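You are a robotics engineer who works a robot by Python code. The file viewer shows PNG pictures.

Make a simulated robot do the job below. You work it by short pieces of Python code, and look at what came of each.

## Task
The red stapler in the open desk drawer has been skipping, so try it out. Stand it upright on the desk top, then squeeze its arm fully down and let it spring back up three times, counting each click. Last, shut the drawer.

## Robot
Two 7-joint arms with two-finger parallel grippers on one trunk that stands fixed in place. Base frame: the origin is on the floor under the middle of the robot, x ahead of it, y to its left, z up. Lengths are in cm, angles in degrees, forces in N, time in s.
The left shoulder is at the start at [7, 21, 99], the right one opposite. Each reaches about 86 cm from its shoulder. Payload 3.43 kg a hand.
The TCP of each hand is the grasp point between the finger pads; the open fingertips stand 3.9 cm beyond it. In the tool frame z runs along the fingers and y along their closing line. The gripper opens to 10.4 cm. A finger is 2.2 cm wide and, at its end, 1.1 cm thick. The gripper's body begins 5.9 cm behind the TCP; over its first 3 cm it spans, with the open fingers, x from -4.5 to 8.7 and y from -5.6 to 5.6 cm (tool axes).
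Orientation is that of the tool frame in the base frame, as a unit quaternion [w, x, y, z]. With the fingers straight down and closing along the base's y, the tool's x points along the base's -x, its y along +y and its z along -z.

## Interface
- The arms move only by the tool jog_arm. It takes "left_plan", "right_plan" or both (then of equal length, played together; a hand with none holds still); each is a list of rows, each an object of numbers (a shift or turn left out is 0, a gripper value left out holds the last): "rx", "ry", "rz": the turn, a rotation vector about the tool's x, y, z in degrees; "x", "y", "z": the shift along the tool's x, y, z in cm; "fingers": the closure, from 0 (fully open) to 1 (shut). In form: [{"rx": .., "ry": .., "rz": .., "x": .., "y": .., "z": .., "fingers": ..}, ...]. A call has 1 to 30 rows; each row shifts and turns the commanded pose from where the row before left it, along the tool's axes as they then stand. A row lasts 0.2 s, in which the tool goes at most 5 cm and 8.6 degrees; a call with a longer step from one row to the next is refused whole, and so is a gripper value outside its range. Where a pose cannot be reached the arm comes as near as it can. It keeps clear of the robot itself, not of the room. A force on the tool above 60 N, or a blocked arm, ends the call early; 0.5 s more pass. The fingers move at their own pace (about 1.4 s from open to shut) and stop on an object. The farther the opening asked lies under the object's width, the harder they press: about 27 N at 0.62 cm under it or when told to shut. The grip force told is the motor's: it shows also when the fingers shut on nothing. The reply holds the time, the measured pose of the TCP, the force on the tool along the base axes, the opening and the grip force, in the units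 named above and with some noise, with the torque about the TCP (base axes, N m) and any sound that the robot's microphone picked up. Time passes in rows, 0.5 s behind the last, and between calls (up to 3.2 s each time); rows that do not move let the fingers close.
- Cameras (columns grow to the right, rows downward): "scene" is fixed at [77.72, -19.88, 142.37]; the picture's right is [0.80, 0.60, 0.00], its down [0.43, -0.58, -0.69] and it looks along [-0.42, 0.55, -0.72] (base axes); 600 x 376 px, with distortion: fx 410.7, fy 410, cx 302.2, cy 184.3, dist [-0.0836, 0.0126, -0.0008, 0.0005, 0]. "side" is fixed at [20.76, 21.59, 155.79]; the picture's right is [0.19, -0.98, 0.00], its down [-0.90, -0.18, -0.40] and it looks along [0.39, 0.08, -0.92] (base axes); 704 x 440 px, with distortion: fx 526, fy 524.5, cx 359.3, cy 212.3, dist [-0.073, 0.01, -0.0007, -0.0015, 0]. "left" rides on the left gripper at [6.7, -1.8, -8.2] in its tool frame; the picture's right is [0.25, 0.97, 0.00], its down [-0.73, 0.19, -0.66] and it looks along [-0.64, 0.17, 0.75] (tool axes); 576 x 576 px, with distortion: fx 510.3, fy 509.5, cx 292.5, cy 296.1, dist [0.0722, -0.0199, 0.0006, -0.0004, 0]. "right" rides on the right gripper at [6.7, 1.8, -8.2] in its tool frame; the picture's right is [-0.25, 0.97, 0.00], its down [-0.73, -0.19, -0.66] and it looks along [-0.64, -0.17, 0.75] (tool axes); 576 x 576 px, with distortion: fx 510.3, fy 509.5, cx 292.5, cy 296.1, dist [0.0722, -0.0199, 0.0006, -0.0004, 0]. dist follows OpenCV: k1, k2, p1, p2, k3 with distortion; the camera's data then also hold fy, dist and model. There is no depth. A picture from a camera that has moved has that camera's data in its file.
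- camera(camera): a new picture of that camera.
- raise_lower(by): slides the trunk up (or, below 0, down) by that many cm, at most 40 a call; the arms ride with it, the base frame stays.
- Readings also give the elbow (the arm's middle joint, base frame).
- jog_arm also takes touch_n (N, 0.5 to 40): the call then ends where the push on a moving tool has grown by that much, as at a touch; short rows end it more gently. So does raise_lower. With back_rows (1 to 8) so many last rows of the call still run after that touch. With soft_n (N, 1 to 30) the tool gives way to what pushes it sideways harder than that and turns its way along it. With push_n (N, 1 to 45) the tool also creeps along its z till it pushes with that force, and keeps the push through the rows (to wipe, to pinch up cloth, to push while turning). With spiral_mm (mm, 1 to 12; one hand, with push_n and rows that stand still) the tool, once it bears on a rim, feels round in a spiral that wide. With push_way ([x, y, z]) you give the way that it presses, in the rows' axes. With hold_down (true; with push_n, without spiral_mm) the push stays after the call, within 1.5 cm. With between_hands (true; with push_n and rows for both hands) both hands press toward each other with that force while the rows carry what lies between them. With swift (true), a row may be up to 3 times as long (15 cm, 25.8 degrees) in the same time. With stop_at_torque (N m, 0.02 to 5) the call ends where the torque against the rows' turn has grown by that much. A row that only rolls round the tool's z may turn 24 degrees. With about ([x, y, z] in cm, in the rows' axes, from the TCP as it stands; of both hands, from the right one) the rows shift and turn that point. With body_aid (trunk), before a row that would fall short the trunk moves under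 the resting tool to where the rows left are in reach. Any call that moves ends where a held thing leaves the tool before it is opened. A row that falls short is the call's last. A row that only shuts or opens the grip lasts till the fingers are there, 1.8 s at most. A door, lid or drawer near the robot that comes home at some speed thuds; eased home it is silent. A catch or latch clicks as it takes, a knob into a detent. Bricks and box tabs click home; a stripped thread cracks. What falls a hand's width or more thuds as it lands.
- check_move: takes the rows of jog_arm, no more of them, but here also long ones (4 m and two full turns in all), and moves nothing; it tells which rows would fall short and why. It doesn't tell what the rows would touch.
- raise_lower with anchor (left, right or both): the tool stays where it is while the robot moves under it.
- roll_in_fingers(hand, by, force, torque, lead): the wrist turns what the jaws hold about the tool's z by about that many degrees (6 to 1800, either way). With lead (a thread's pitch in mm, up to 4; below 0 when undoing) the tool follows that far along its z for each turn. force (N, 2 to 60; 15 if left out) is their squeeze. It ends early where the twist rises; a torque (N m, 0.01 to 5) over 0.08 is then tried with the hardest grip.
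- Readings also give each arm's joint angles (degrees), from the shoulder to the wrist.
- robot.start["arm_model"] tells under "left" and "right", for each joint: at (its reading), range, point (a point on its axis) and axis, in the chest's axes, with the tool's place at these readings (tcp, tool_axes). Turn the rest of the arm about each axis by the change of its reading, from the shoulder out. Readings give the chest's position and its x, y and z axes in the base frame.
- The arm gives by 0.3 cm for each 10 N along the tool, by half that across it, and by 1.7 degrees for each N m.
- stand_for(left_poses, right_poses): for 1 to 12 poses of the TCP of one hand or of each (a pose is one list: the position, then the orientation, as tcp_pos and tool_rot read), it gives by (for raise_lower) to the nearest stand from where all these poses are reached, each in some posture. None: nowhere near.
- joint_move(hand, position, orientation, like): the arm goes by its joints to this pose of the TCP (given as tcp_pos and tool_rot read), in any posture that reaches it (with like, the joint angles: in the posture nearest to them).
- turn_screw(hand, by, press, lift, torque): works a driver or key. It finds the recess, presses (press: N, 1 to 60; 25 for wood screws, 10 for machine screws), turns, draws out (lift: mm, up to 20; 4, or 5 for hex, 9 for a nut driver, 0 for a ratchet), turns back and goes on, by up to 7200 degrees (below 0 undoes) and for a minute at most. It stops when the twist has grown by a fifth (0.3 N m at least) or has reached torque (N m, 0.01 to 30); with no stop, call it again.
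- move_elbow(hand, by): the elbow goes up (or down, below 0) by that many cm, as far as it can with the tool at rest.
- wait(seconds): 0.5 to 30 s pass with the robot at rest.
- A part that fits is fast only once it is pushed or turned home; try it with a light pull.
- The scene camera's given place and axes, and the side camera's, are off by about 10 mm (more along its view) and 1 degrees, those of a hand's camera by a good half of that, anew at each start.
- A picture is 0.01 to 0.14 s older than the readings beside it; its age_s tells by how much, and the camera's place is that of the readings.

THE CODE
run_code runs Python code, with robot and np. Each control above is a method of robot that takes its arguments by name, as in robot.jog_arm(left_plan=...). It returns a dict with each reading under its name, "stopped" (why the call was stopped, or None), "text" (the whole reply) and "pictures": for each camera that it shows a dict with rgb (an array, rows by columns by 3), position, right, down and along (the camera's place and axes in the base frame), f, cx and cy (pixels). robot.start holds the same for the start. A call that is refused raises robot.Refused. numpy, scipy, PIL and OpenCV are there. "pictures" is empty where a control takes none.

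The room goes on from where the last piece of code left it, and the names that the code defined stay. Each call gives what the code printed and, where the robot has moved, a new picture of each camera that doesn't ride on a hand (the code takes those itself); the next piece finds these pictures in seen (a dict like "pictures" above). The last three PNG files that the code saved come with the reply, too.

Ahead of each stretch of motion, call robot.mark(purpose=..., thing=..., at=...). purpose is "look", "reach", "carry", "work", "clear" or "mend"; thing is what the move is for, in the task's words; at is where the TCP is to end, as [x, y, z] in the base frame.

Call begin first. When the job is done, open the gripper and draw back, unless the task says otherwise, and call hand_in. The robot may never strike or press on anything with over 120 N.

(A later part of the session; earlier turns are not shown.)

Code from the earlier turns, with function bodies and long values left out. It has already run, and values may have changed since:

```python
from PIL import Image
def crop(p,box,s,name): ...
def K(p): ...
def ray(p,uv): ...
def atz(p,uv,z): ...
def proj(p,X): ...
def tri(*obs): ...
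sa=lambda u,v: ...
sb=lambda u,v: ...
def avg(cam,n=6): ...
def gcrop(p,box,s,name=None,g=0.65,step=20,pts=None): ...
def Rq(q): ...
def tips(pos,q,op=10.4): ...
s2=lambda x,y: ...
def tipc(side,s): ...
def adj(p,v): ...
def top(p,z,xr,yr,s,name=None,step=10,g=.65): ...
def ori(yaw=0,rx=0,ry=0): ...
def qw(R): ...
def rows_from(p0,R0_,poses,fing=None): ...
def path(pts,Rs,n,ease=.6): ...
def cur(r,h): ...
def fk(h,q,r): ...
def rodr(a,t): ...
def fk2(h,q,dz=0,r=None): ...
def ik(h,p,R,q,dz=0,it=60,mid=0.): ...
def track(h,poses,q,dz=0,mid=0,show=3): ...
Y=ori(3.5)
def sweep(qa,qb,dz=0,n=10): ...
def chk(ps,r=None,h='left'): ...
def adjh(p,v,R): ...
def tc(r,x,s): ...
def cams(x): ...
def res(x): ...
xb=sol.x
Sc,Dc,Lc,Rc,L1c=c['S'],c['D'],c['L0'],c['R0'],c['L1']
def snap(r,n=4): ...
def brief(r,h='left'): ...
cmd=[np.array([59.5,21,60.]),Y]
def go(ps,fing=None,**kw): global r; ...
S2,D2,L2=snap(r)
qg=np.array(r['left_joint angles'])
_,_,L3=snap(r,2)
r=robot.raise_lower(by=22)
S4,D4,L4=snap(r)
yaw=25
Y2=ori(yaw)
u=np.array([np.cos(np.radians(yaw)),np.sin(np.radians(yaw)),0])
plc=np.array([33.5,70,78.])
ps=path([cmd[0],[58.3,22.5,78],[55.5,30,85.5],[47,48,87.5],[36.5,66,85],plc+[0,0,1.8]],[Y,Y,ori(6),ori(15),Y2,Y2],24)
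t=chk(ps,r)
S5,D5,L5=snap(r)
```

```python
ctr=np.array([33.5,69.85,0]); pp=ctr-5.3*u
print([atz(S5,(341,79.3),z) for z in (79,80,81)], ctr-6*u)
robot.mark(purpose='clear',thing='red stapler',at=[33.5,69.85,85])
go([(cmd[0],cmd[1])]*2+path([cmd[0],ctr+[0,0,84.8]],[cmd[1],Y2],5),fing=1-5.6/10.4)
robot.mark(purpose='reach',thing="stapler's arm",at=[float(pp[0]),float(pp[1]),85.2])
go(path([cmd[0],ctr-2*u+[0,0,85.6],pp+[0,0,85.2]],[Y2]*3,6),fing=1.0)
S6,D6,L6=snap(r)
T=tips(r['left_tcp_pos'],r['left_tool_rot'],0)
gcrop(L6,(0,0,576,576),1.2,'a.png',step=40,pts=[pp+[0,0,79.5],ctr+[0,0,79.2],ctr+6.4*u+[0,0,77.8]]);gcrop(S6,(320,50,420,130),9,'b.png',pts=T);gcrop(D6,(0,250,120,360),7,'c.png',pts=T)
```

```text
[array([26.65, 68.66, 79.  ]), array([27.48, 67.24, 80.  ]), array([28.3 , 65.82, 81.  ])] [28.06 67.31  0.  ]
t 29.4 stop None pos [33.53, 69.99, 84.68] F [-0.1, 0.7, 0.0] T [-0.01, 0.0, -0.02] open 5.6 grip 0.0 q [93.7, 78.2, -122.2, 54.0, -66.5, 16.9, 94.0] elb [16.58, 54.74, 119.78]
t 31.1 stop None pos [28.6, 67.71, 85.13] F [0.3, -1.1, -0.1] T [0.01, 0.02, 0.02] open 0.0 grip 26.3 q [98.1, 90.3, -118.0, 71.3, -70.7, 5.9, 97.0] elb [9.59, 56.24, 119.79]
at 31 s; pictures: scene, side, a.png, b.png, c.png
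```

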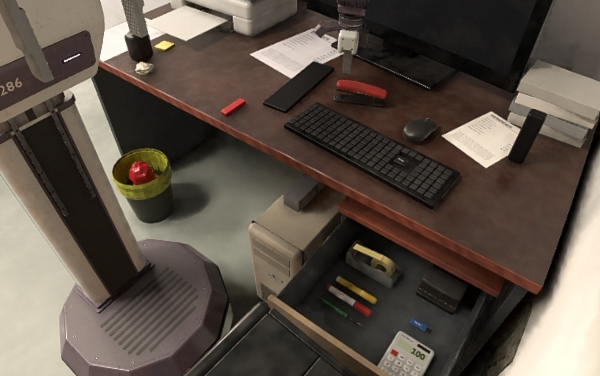

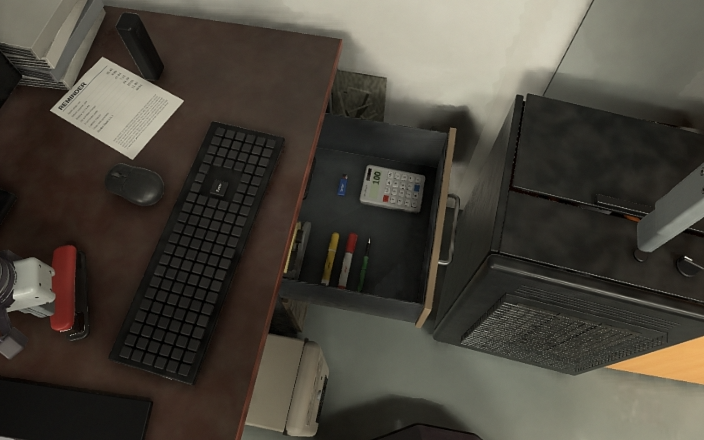

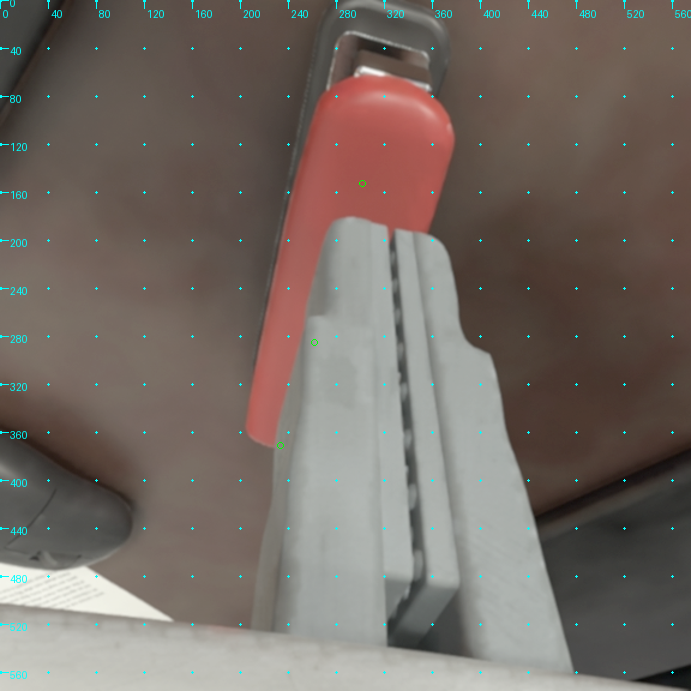

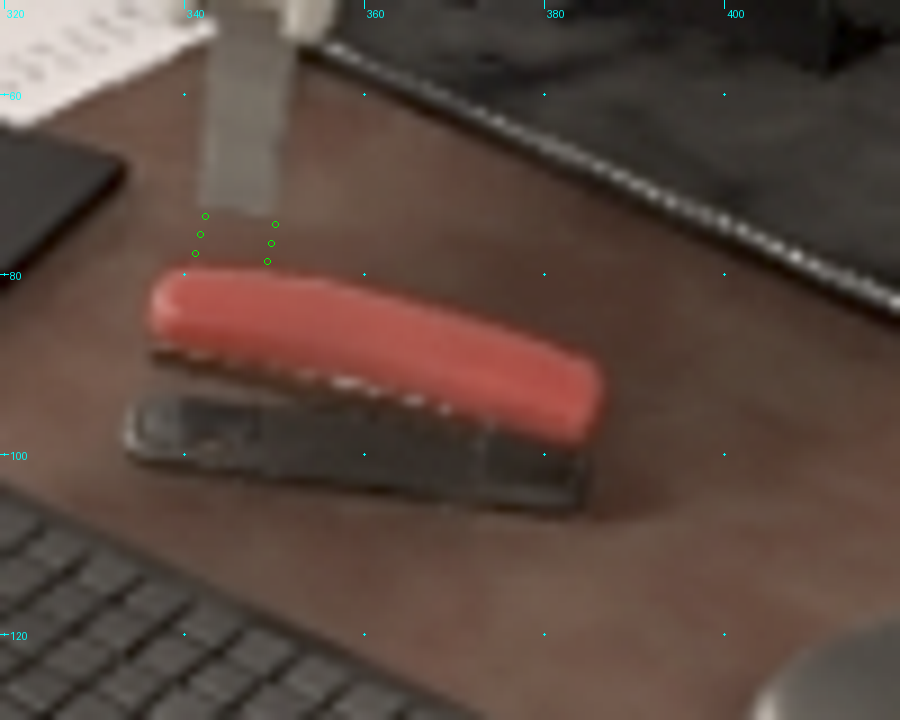

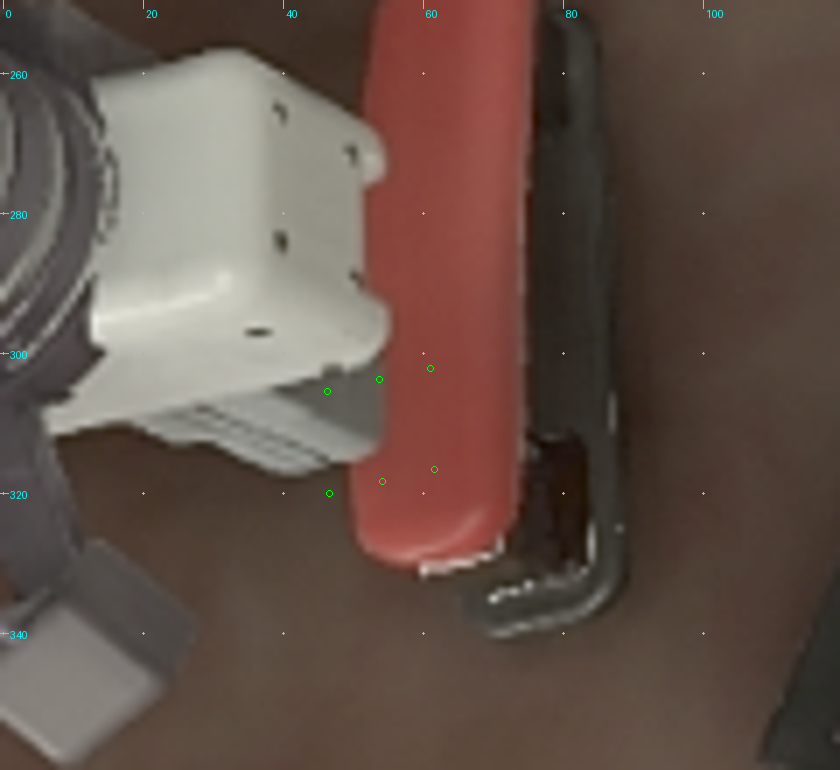

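```python
robot.mark(purpose='work',thing="stapler's arm",at=[float(pp[0]),float(pp[1]),81.3])
zs=[84.8,84.4,84.0,83.7]+list(np.arange(83.45,81.4,-.25))
go([(pp+[0,0,z],Y2) for z in zs],touch_n=35)
S7,D7,L7=snap(r,3)
gcrop(L7,(0,0,576,576),1.2,'a.png',step=40);gcrop(S7,(320,50,420,130),9,'b.png');gcrop(D7,(0,250,120,360),7,'c.png')
print(cmd[0])
```

```text
t 34.1 stop None pos [28.51, 67.7, 81.48] F [-1.8, 0.0, 3.0] T [0.0, 0.03, 0.01] open 0.0 grip 22.0 q [91.2, 87.5, -122.0, 69.9, -60.4, 10.0, 100.0] elb [10.97, 56.43, 119.36]
[28.7  67.61 81.45]
at 34 s; pictures: scene, side, a.png, b.png, c.png
```

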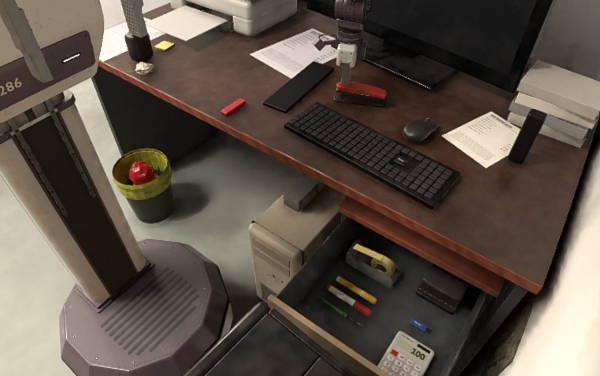

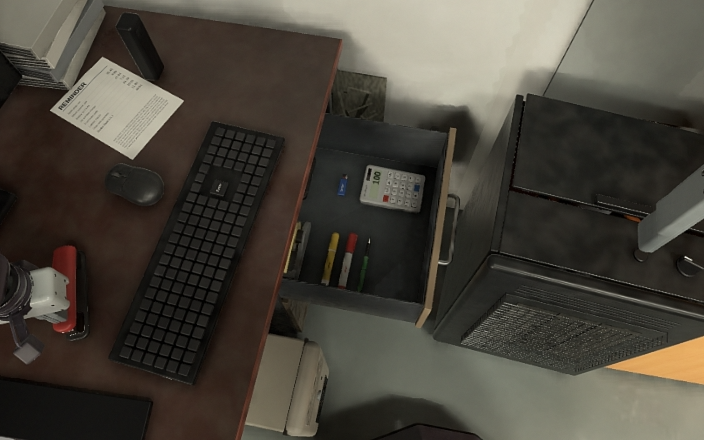

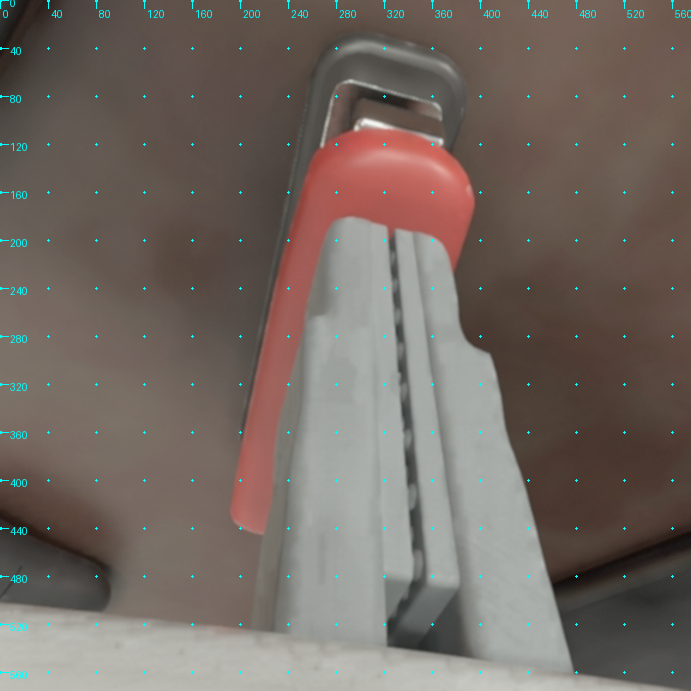

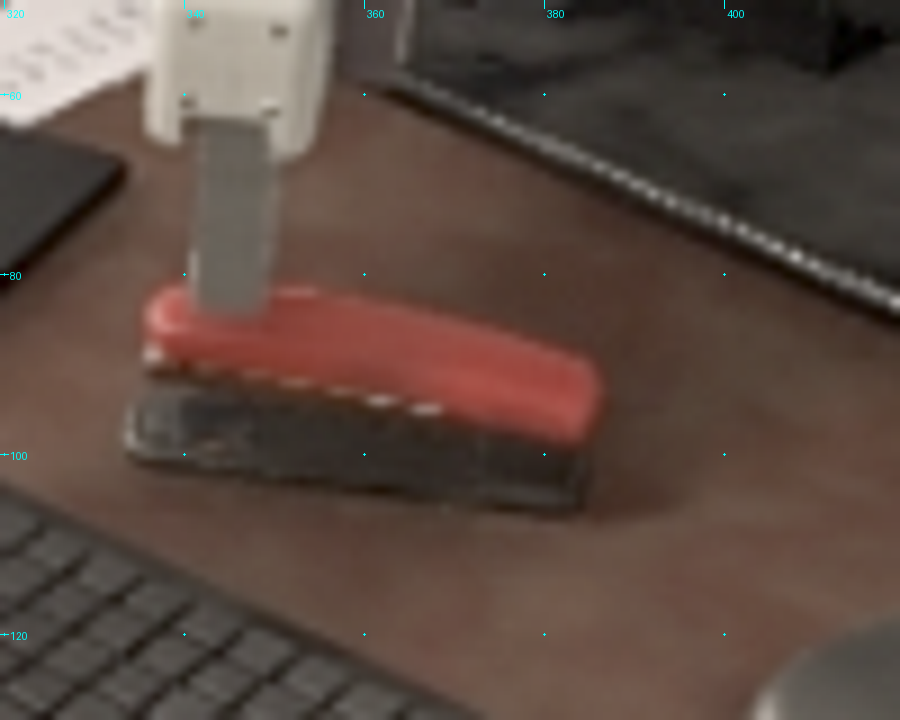

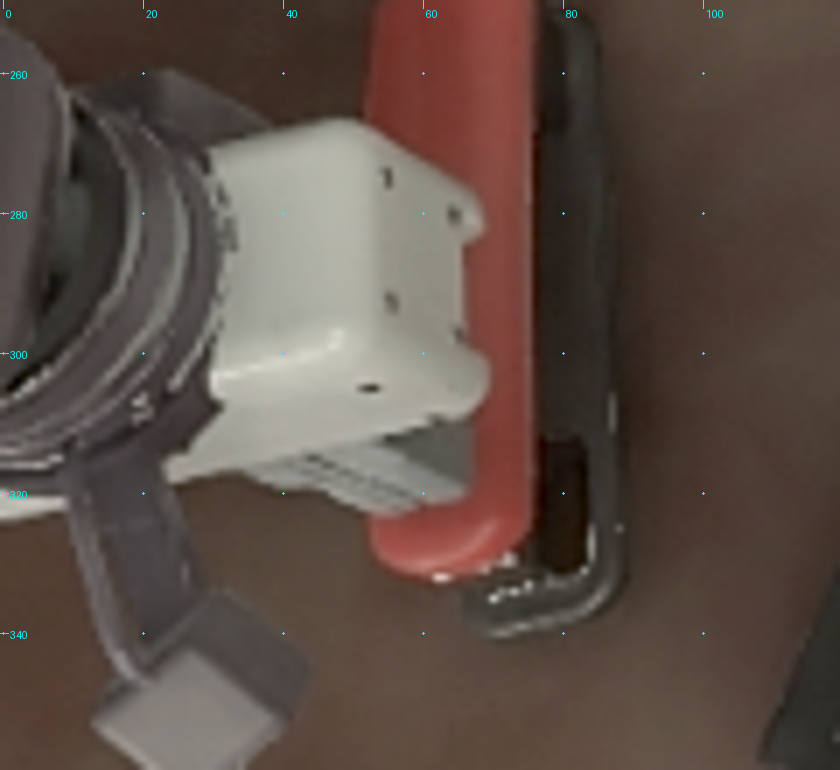

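```python
def pz(z): return pp-u*0.2*max(0,82.3-z)*(1 if z>80.3 else 2.0/(82.3-z))+[0,0,z]
go([(pz(z),Y2) for z in np.arange(81.25,79.6,-.2)],touch_n=30)
S8,D8,L8=snap(r,3)
gcrop(L8,(0,0,576,576),1.2,'a.png',step=40);gcrop(S8,(320,50,420,130),9,'b.png');gcrop(D8,(0,250,120,360),7,'c.png')
print(cmd[0])
```

```text
t 36.3 stop None pos [28.41, 67.45, 80.37] F [-0.8, 0.0, 21.8] T [0.11, -0.21, 0.04] open 0.0 grip 21.9 q [88.5, 87.1, -123.0, 69.9, -56.2, 10.8, 101.4] elb [11.15, 56.13, 118.96]
    heard: thud
[28.33 67.44 79.65]
at 36 s; pictures: scene, side, a.png, b.png, c.png
```

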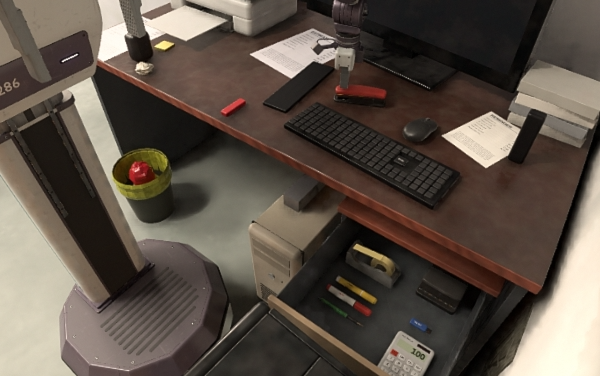

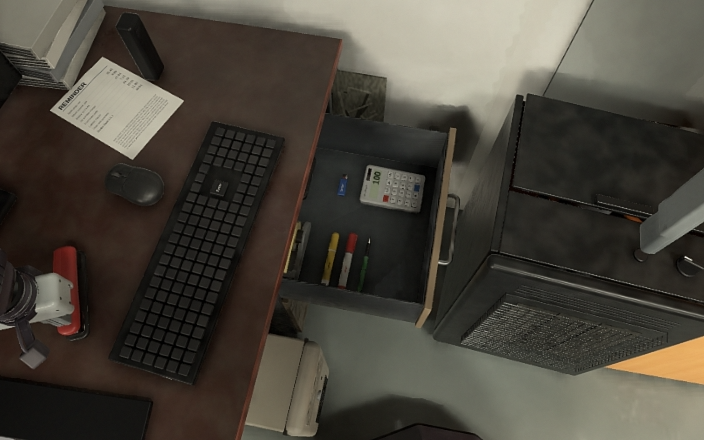

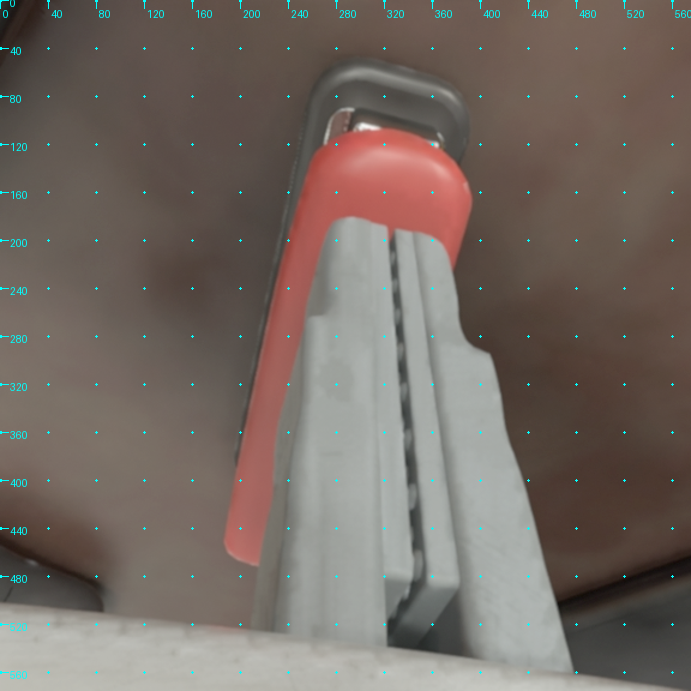

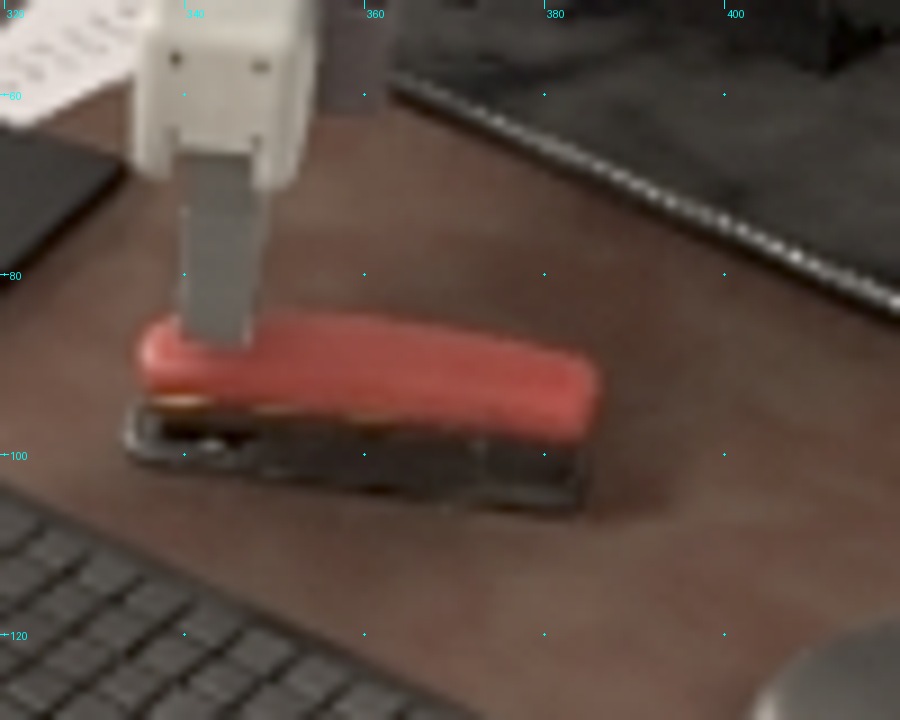

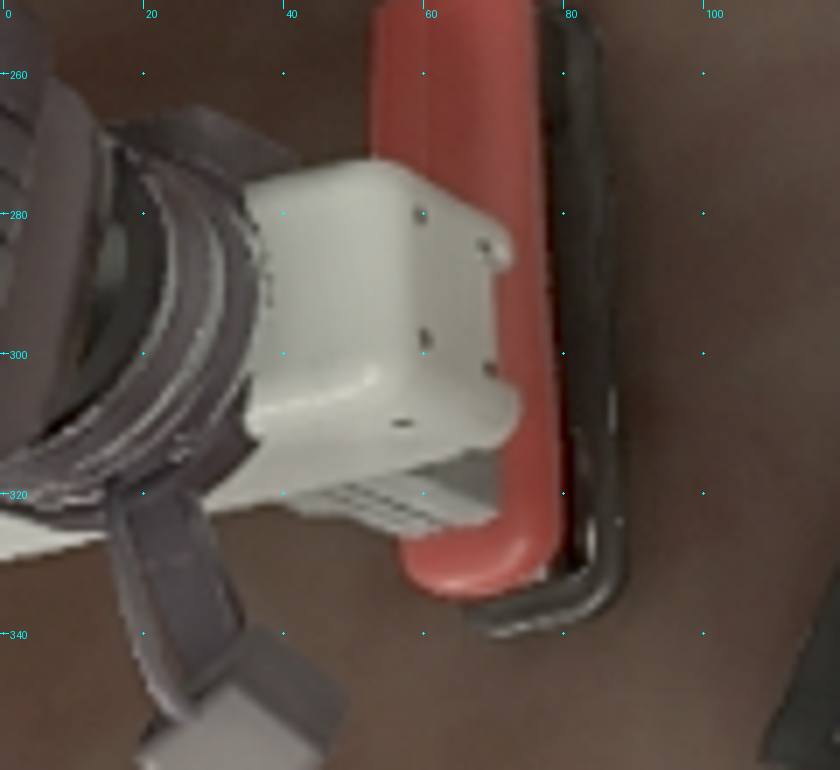

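```python
go([(pz(z),Y2) for z in (79.5,79.35,79.2,79.15,79.15,79.15)],touch_n=22)
S9,D9,L9=snap(r,3)
Image.fromarray(np.hstack([gcrop(L,(160,20,440,500),2) for L in (L8,L9)])).save('a.png');gcrop(S9,(320,50,420,130),9,'b.png')
```

```text
t 37.7 stop None pos [28.41, 67.44, 80.35] F [-3.5, 0.3, 35.7] T [0.21, -0.28, 0.01] open 0.0 grip 21.4 q [88.0, 86.9, -123.0, 69.7, -55.5, 10.9, 101.6] elb [11.42, 56.4, 118.76]
at 38 s; pictures: scene, side, a.png, b.png
```

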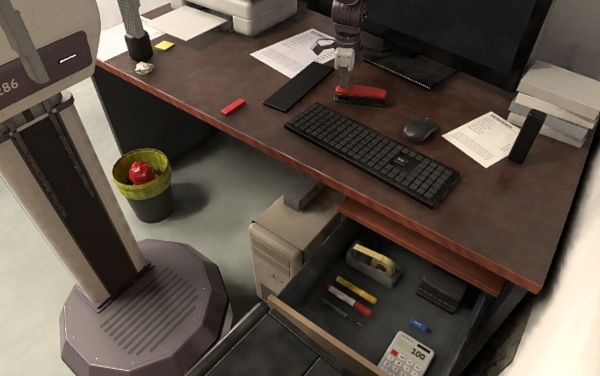

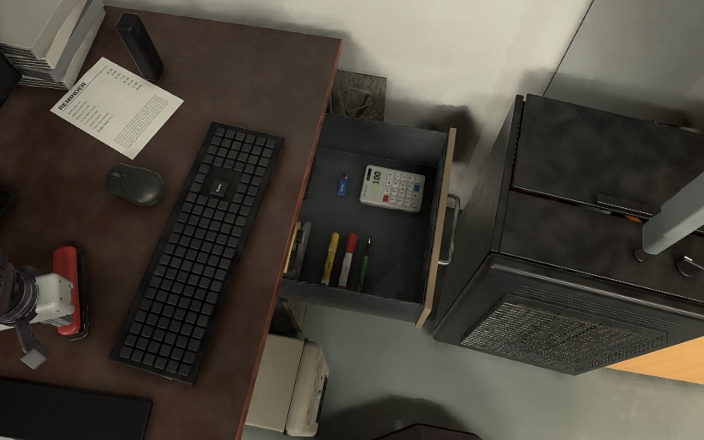

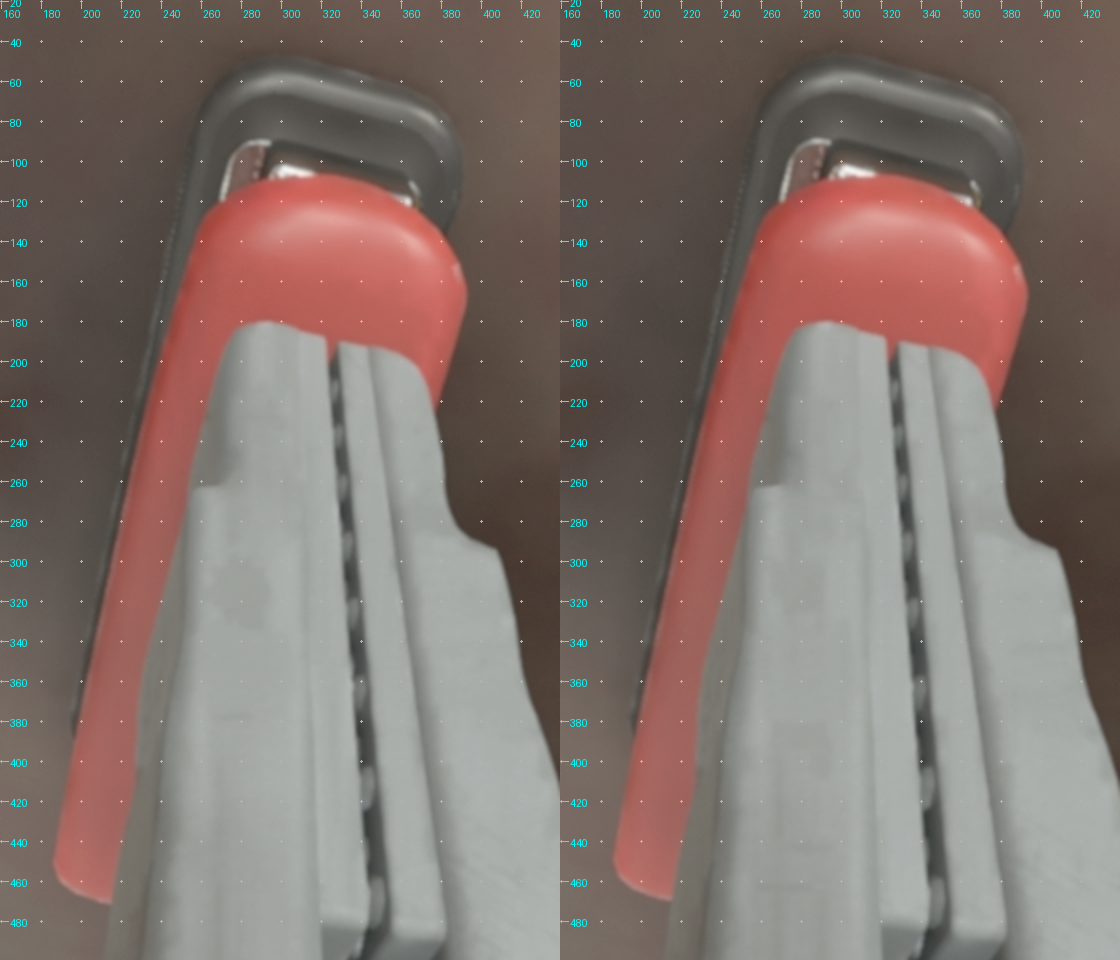

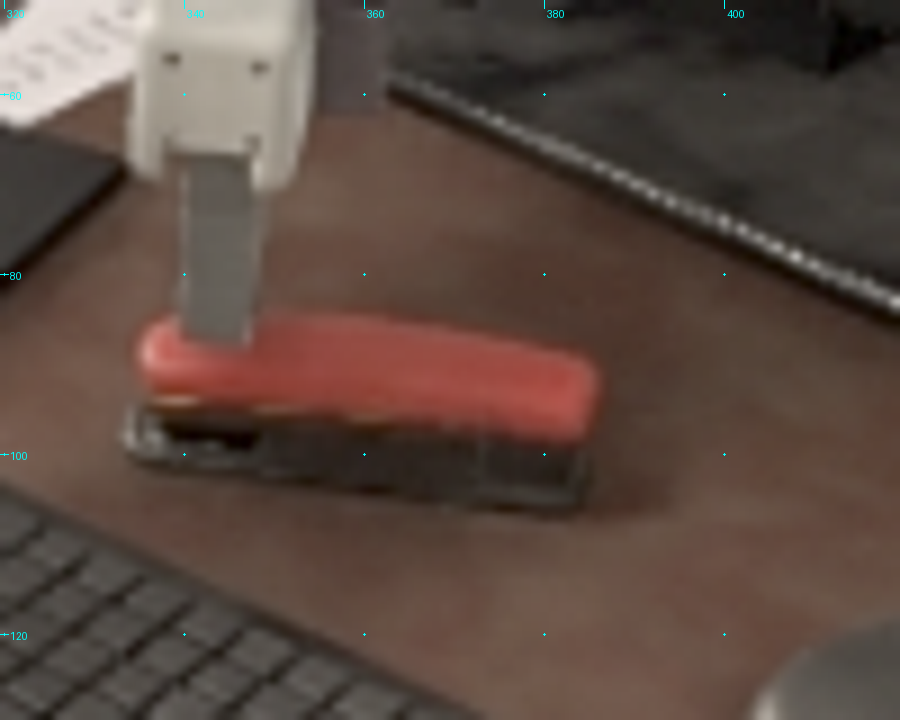

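```python
Image.fromarray(np.hstack([gcrop(L,(240,30,410,190),4,g=.55) for L in (L7,L9)])).save('a.png')
S9=adj(avg('scene',10),xb[:6])
Image.fromarray(np.vstack([gcrop(s,(328,74,392,110),11,g=.45) for s in (S6,S7,S9)])).save('b.png')
Image.fromarray(np.hstack([gcrop(s,(44,240,96,346),8,g=.45) for s in (D6,D7,D9)])).save('c.png')
```

```text
at 38 s; pictures: a.png, b.png, c.png
```

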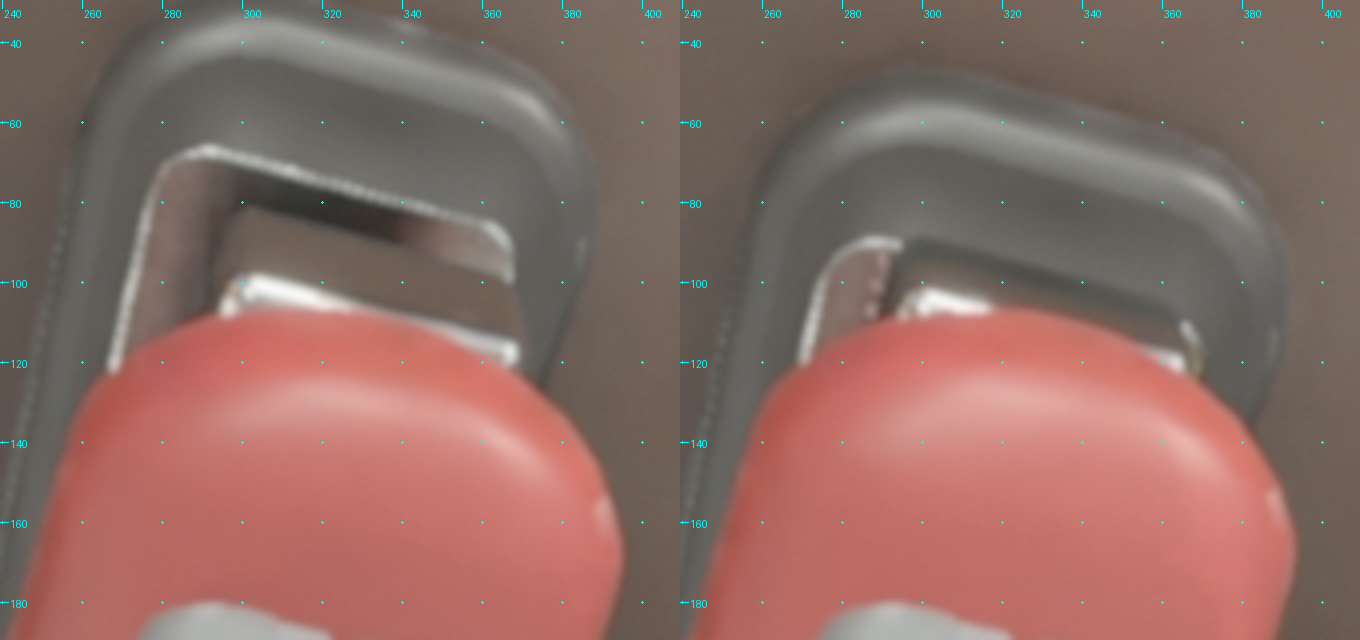

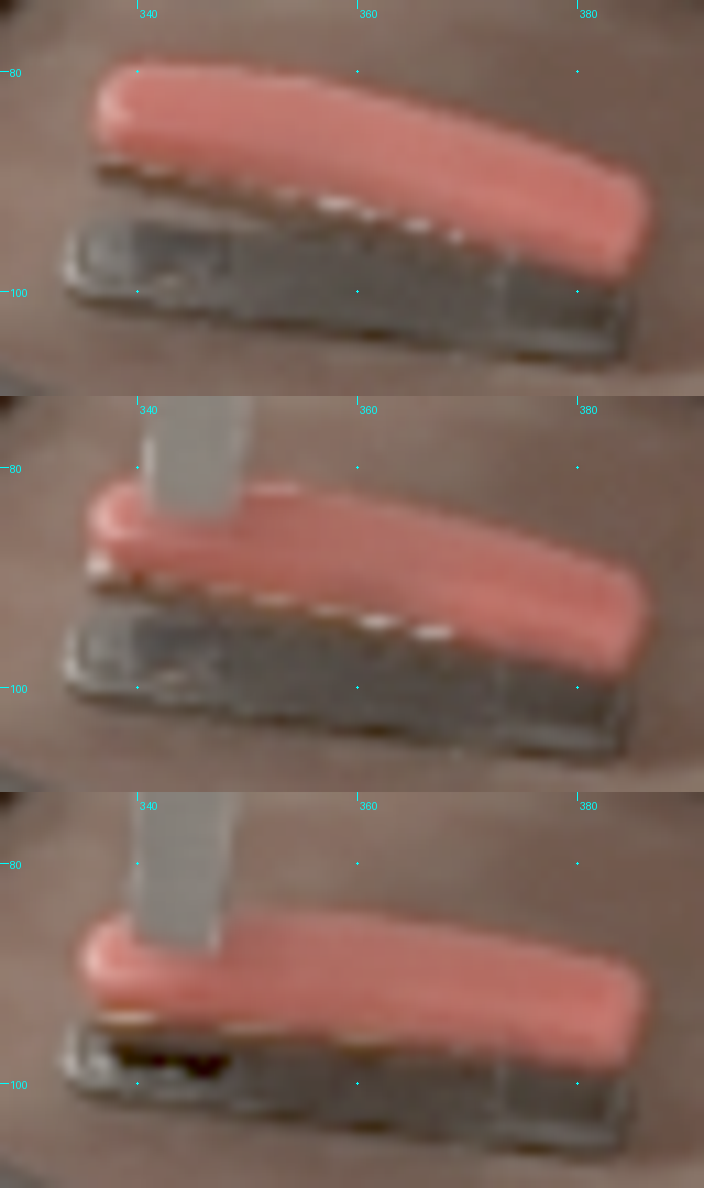

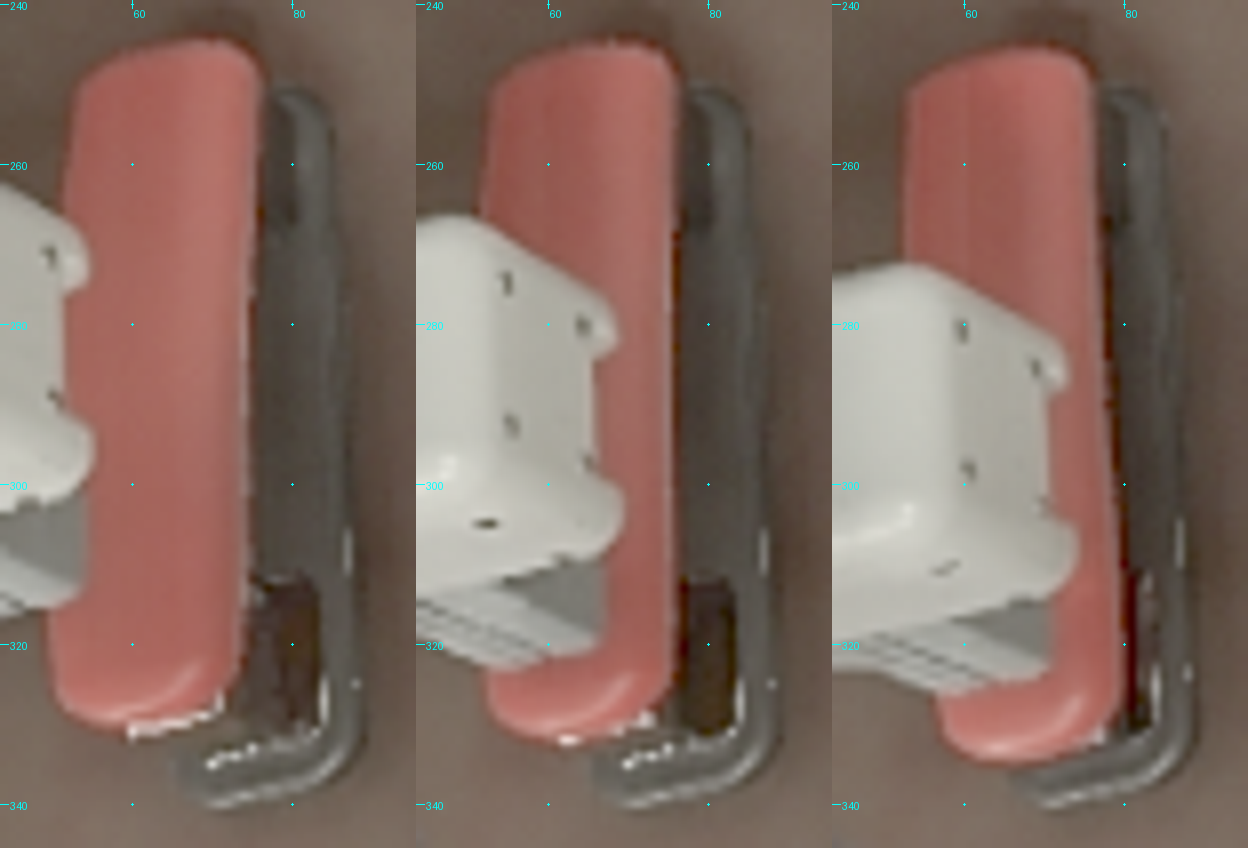

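```python
UP=[79.9,80.6,81.3,82.0,82.7,83.2]
DN=[82.6,82.1,81.6,81.15,80.75,80.4,80.1,79.8,79.55,79.45]
go([(pz(z),Y2) for z in UP]); Su1,_,Lu1=snap(r,3)
if abs(r['left_contact_force'][2])<2.5 and not r['stopped']:
    go([(pz(z),Y2) for z in DN],touch_n=38); Sd2,_,Ld2=snap(r,3)
    Image.fromarray(np.vstack([gcrop(s,(328,70,392,110),9,g=.5) for s in (S6,Su1,Sd2)])).save('b.png')
    Image.fromarray(np.hstack([gcrop(L,(160,0,440,500),1.6) for L in (Lu1,Ld2)])).save('a.png')
```

```text
t 39.3 stop None pos [28.75, 67.68, 83.19] F [-0.1, -0.7, -0.9] T [0.01, -0.02, 0.0] open 0.0 grip 26.0 q [92.6, 89.0, -118.1, 70.8, -65.3, 7.9, 98.5] elb [10.34, 56.06, 119.68]
t 41.5 stop None pos [28.18, 67.59, 80.34] F [-4.6, 0.9, 25.4] T [0.13, -0.19, 0.06] open 0.0 grip 21.3 q [86.5, 87.1, -120.9, 70.0, -56.4, 10.5, 101.4] elb [11.13, 56.28, 119.06]
    heard: thud
at 42 s; pictures: scene, side, b.png, a.png
```

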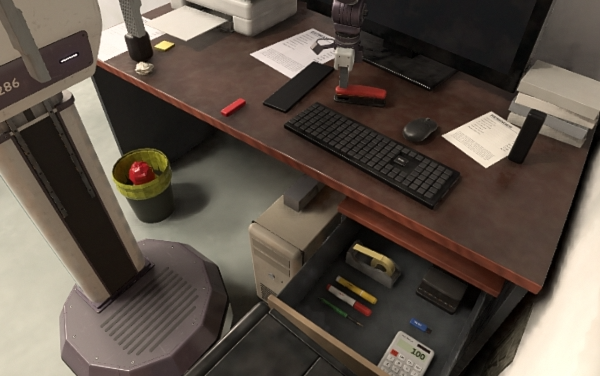

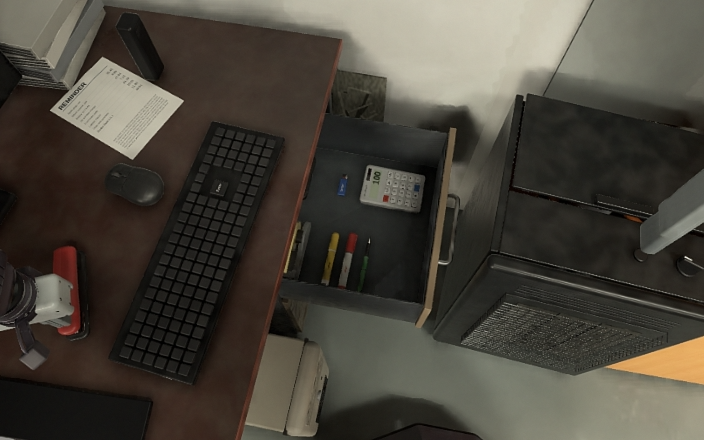

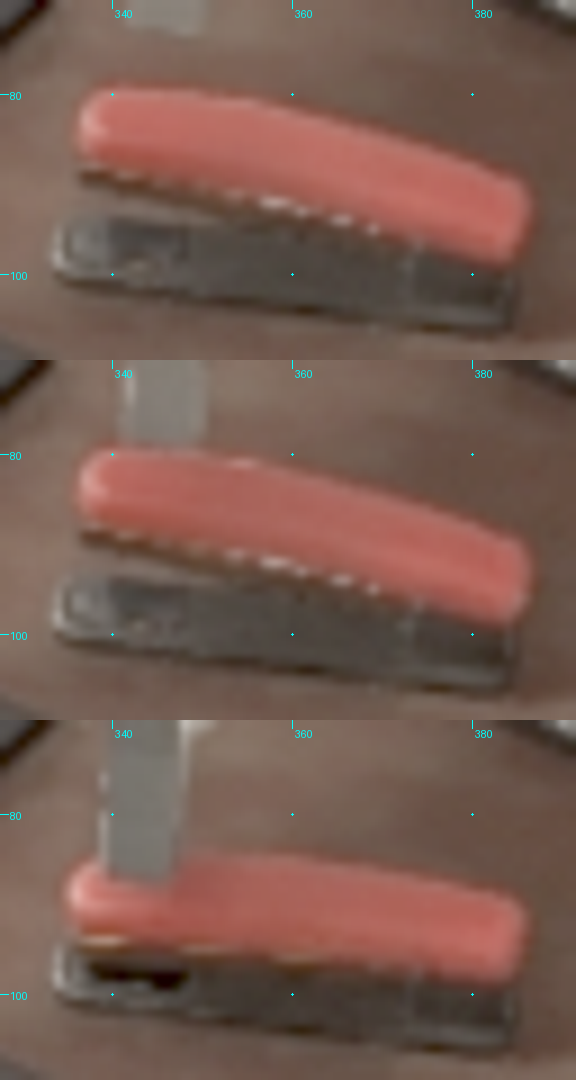

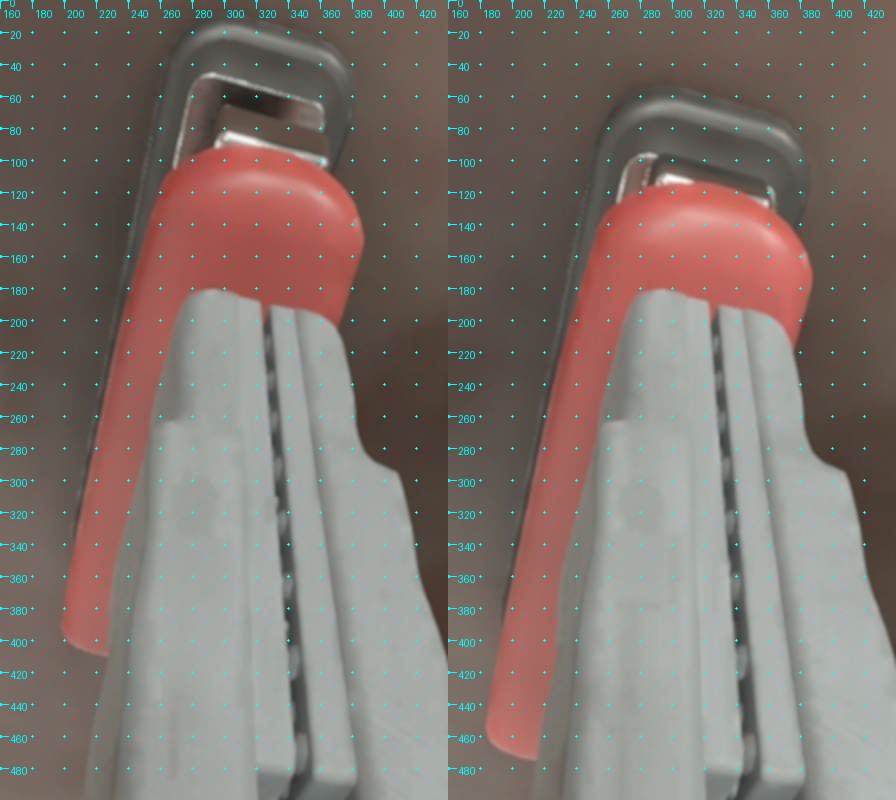

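```python
go([(pz(z),Y2) for z in UP]); Su2,_,Lu2=snap(r,3)
if abs(r['left_contact_force'][2])<2.5 and not r['stopped']:
    go([(pz(z),Y2) for z in DN],touch_n=38); Sd3,Dd3,Ld3=snap(r,6)
    Image.fromarray(np.vstack([gcrop(s,(328,70,392,110),9,g=.5) for s in (Su2,Sd3)])).save('a.png')
    gcrop(Sd3,(230,150,560,376),4,'b.png',g=.55); gcrop(Dd3,(230,60,530,440),3,'c.png',g=.55)
```

```text
t 43.2 stop None pos [28.69, 67.8, 83.13] F [-0.2, 0.1, -0.4] T [0.02, -0.03, 0.04] open 0.0 grip 26.3 q [90.7, 88.9, -116.3, 70.6, -65.3, 8.0, 98.4] elb [10.48, 56.53, 119.74]
t 45.8 stop None pos [28.3, 67.57, 80.4] F [-5.3, -0.3, 28.5] T [0.16, -0.19, 0.0] open 0.0 grip 21.5 q [84.7, 87.0, -119.0, 69.7, -56.3, 10.7, 101.2] elb [11.16, 56.28, 118.99]
    heard: thud
at 46 s; pictures: scene, side, a.png, b.png, c.png
```

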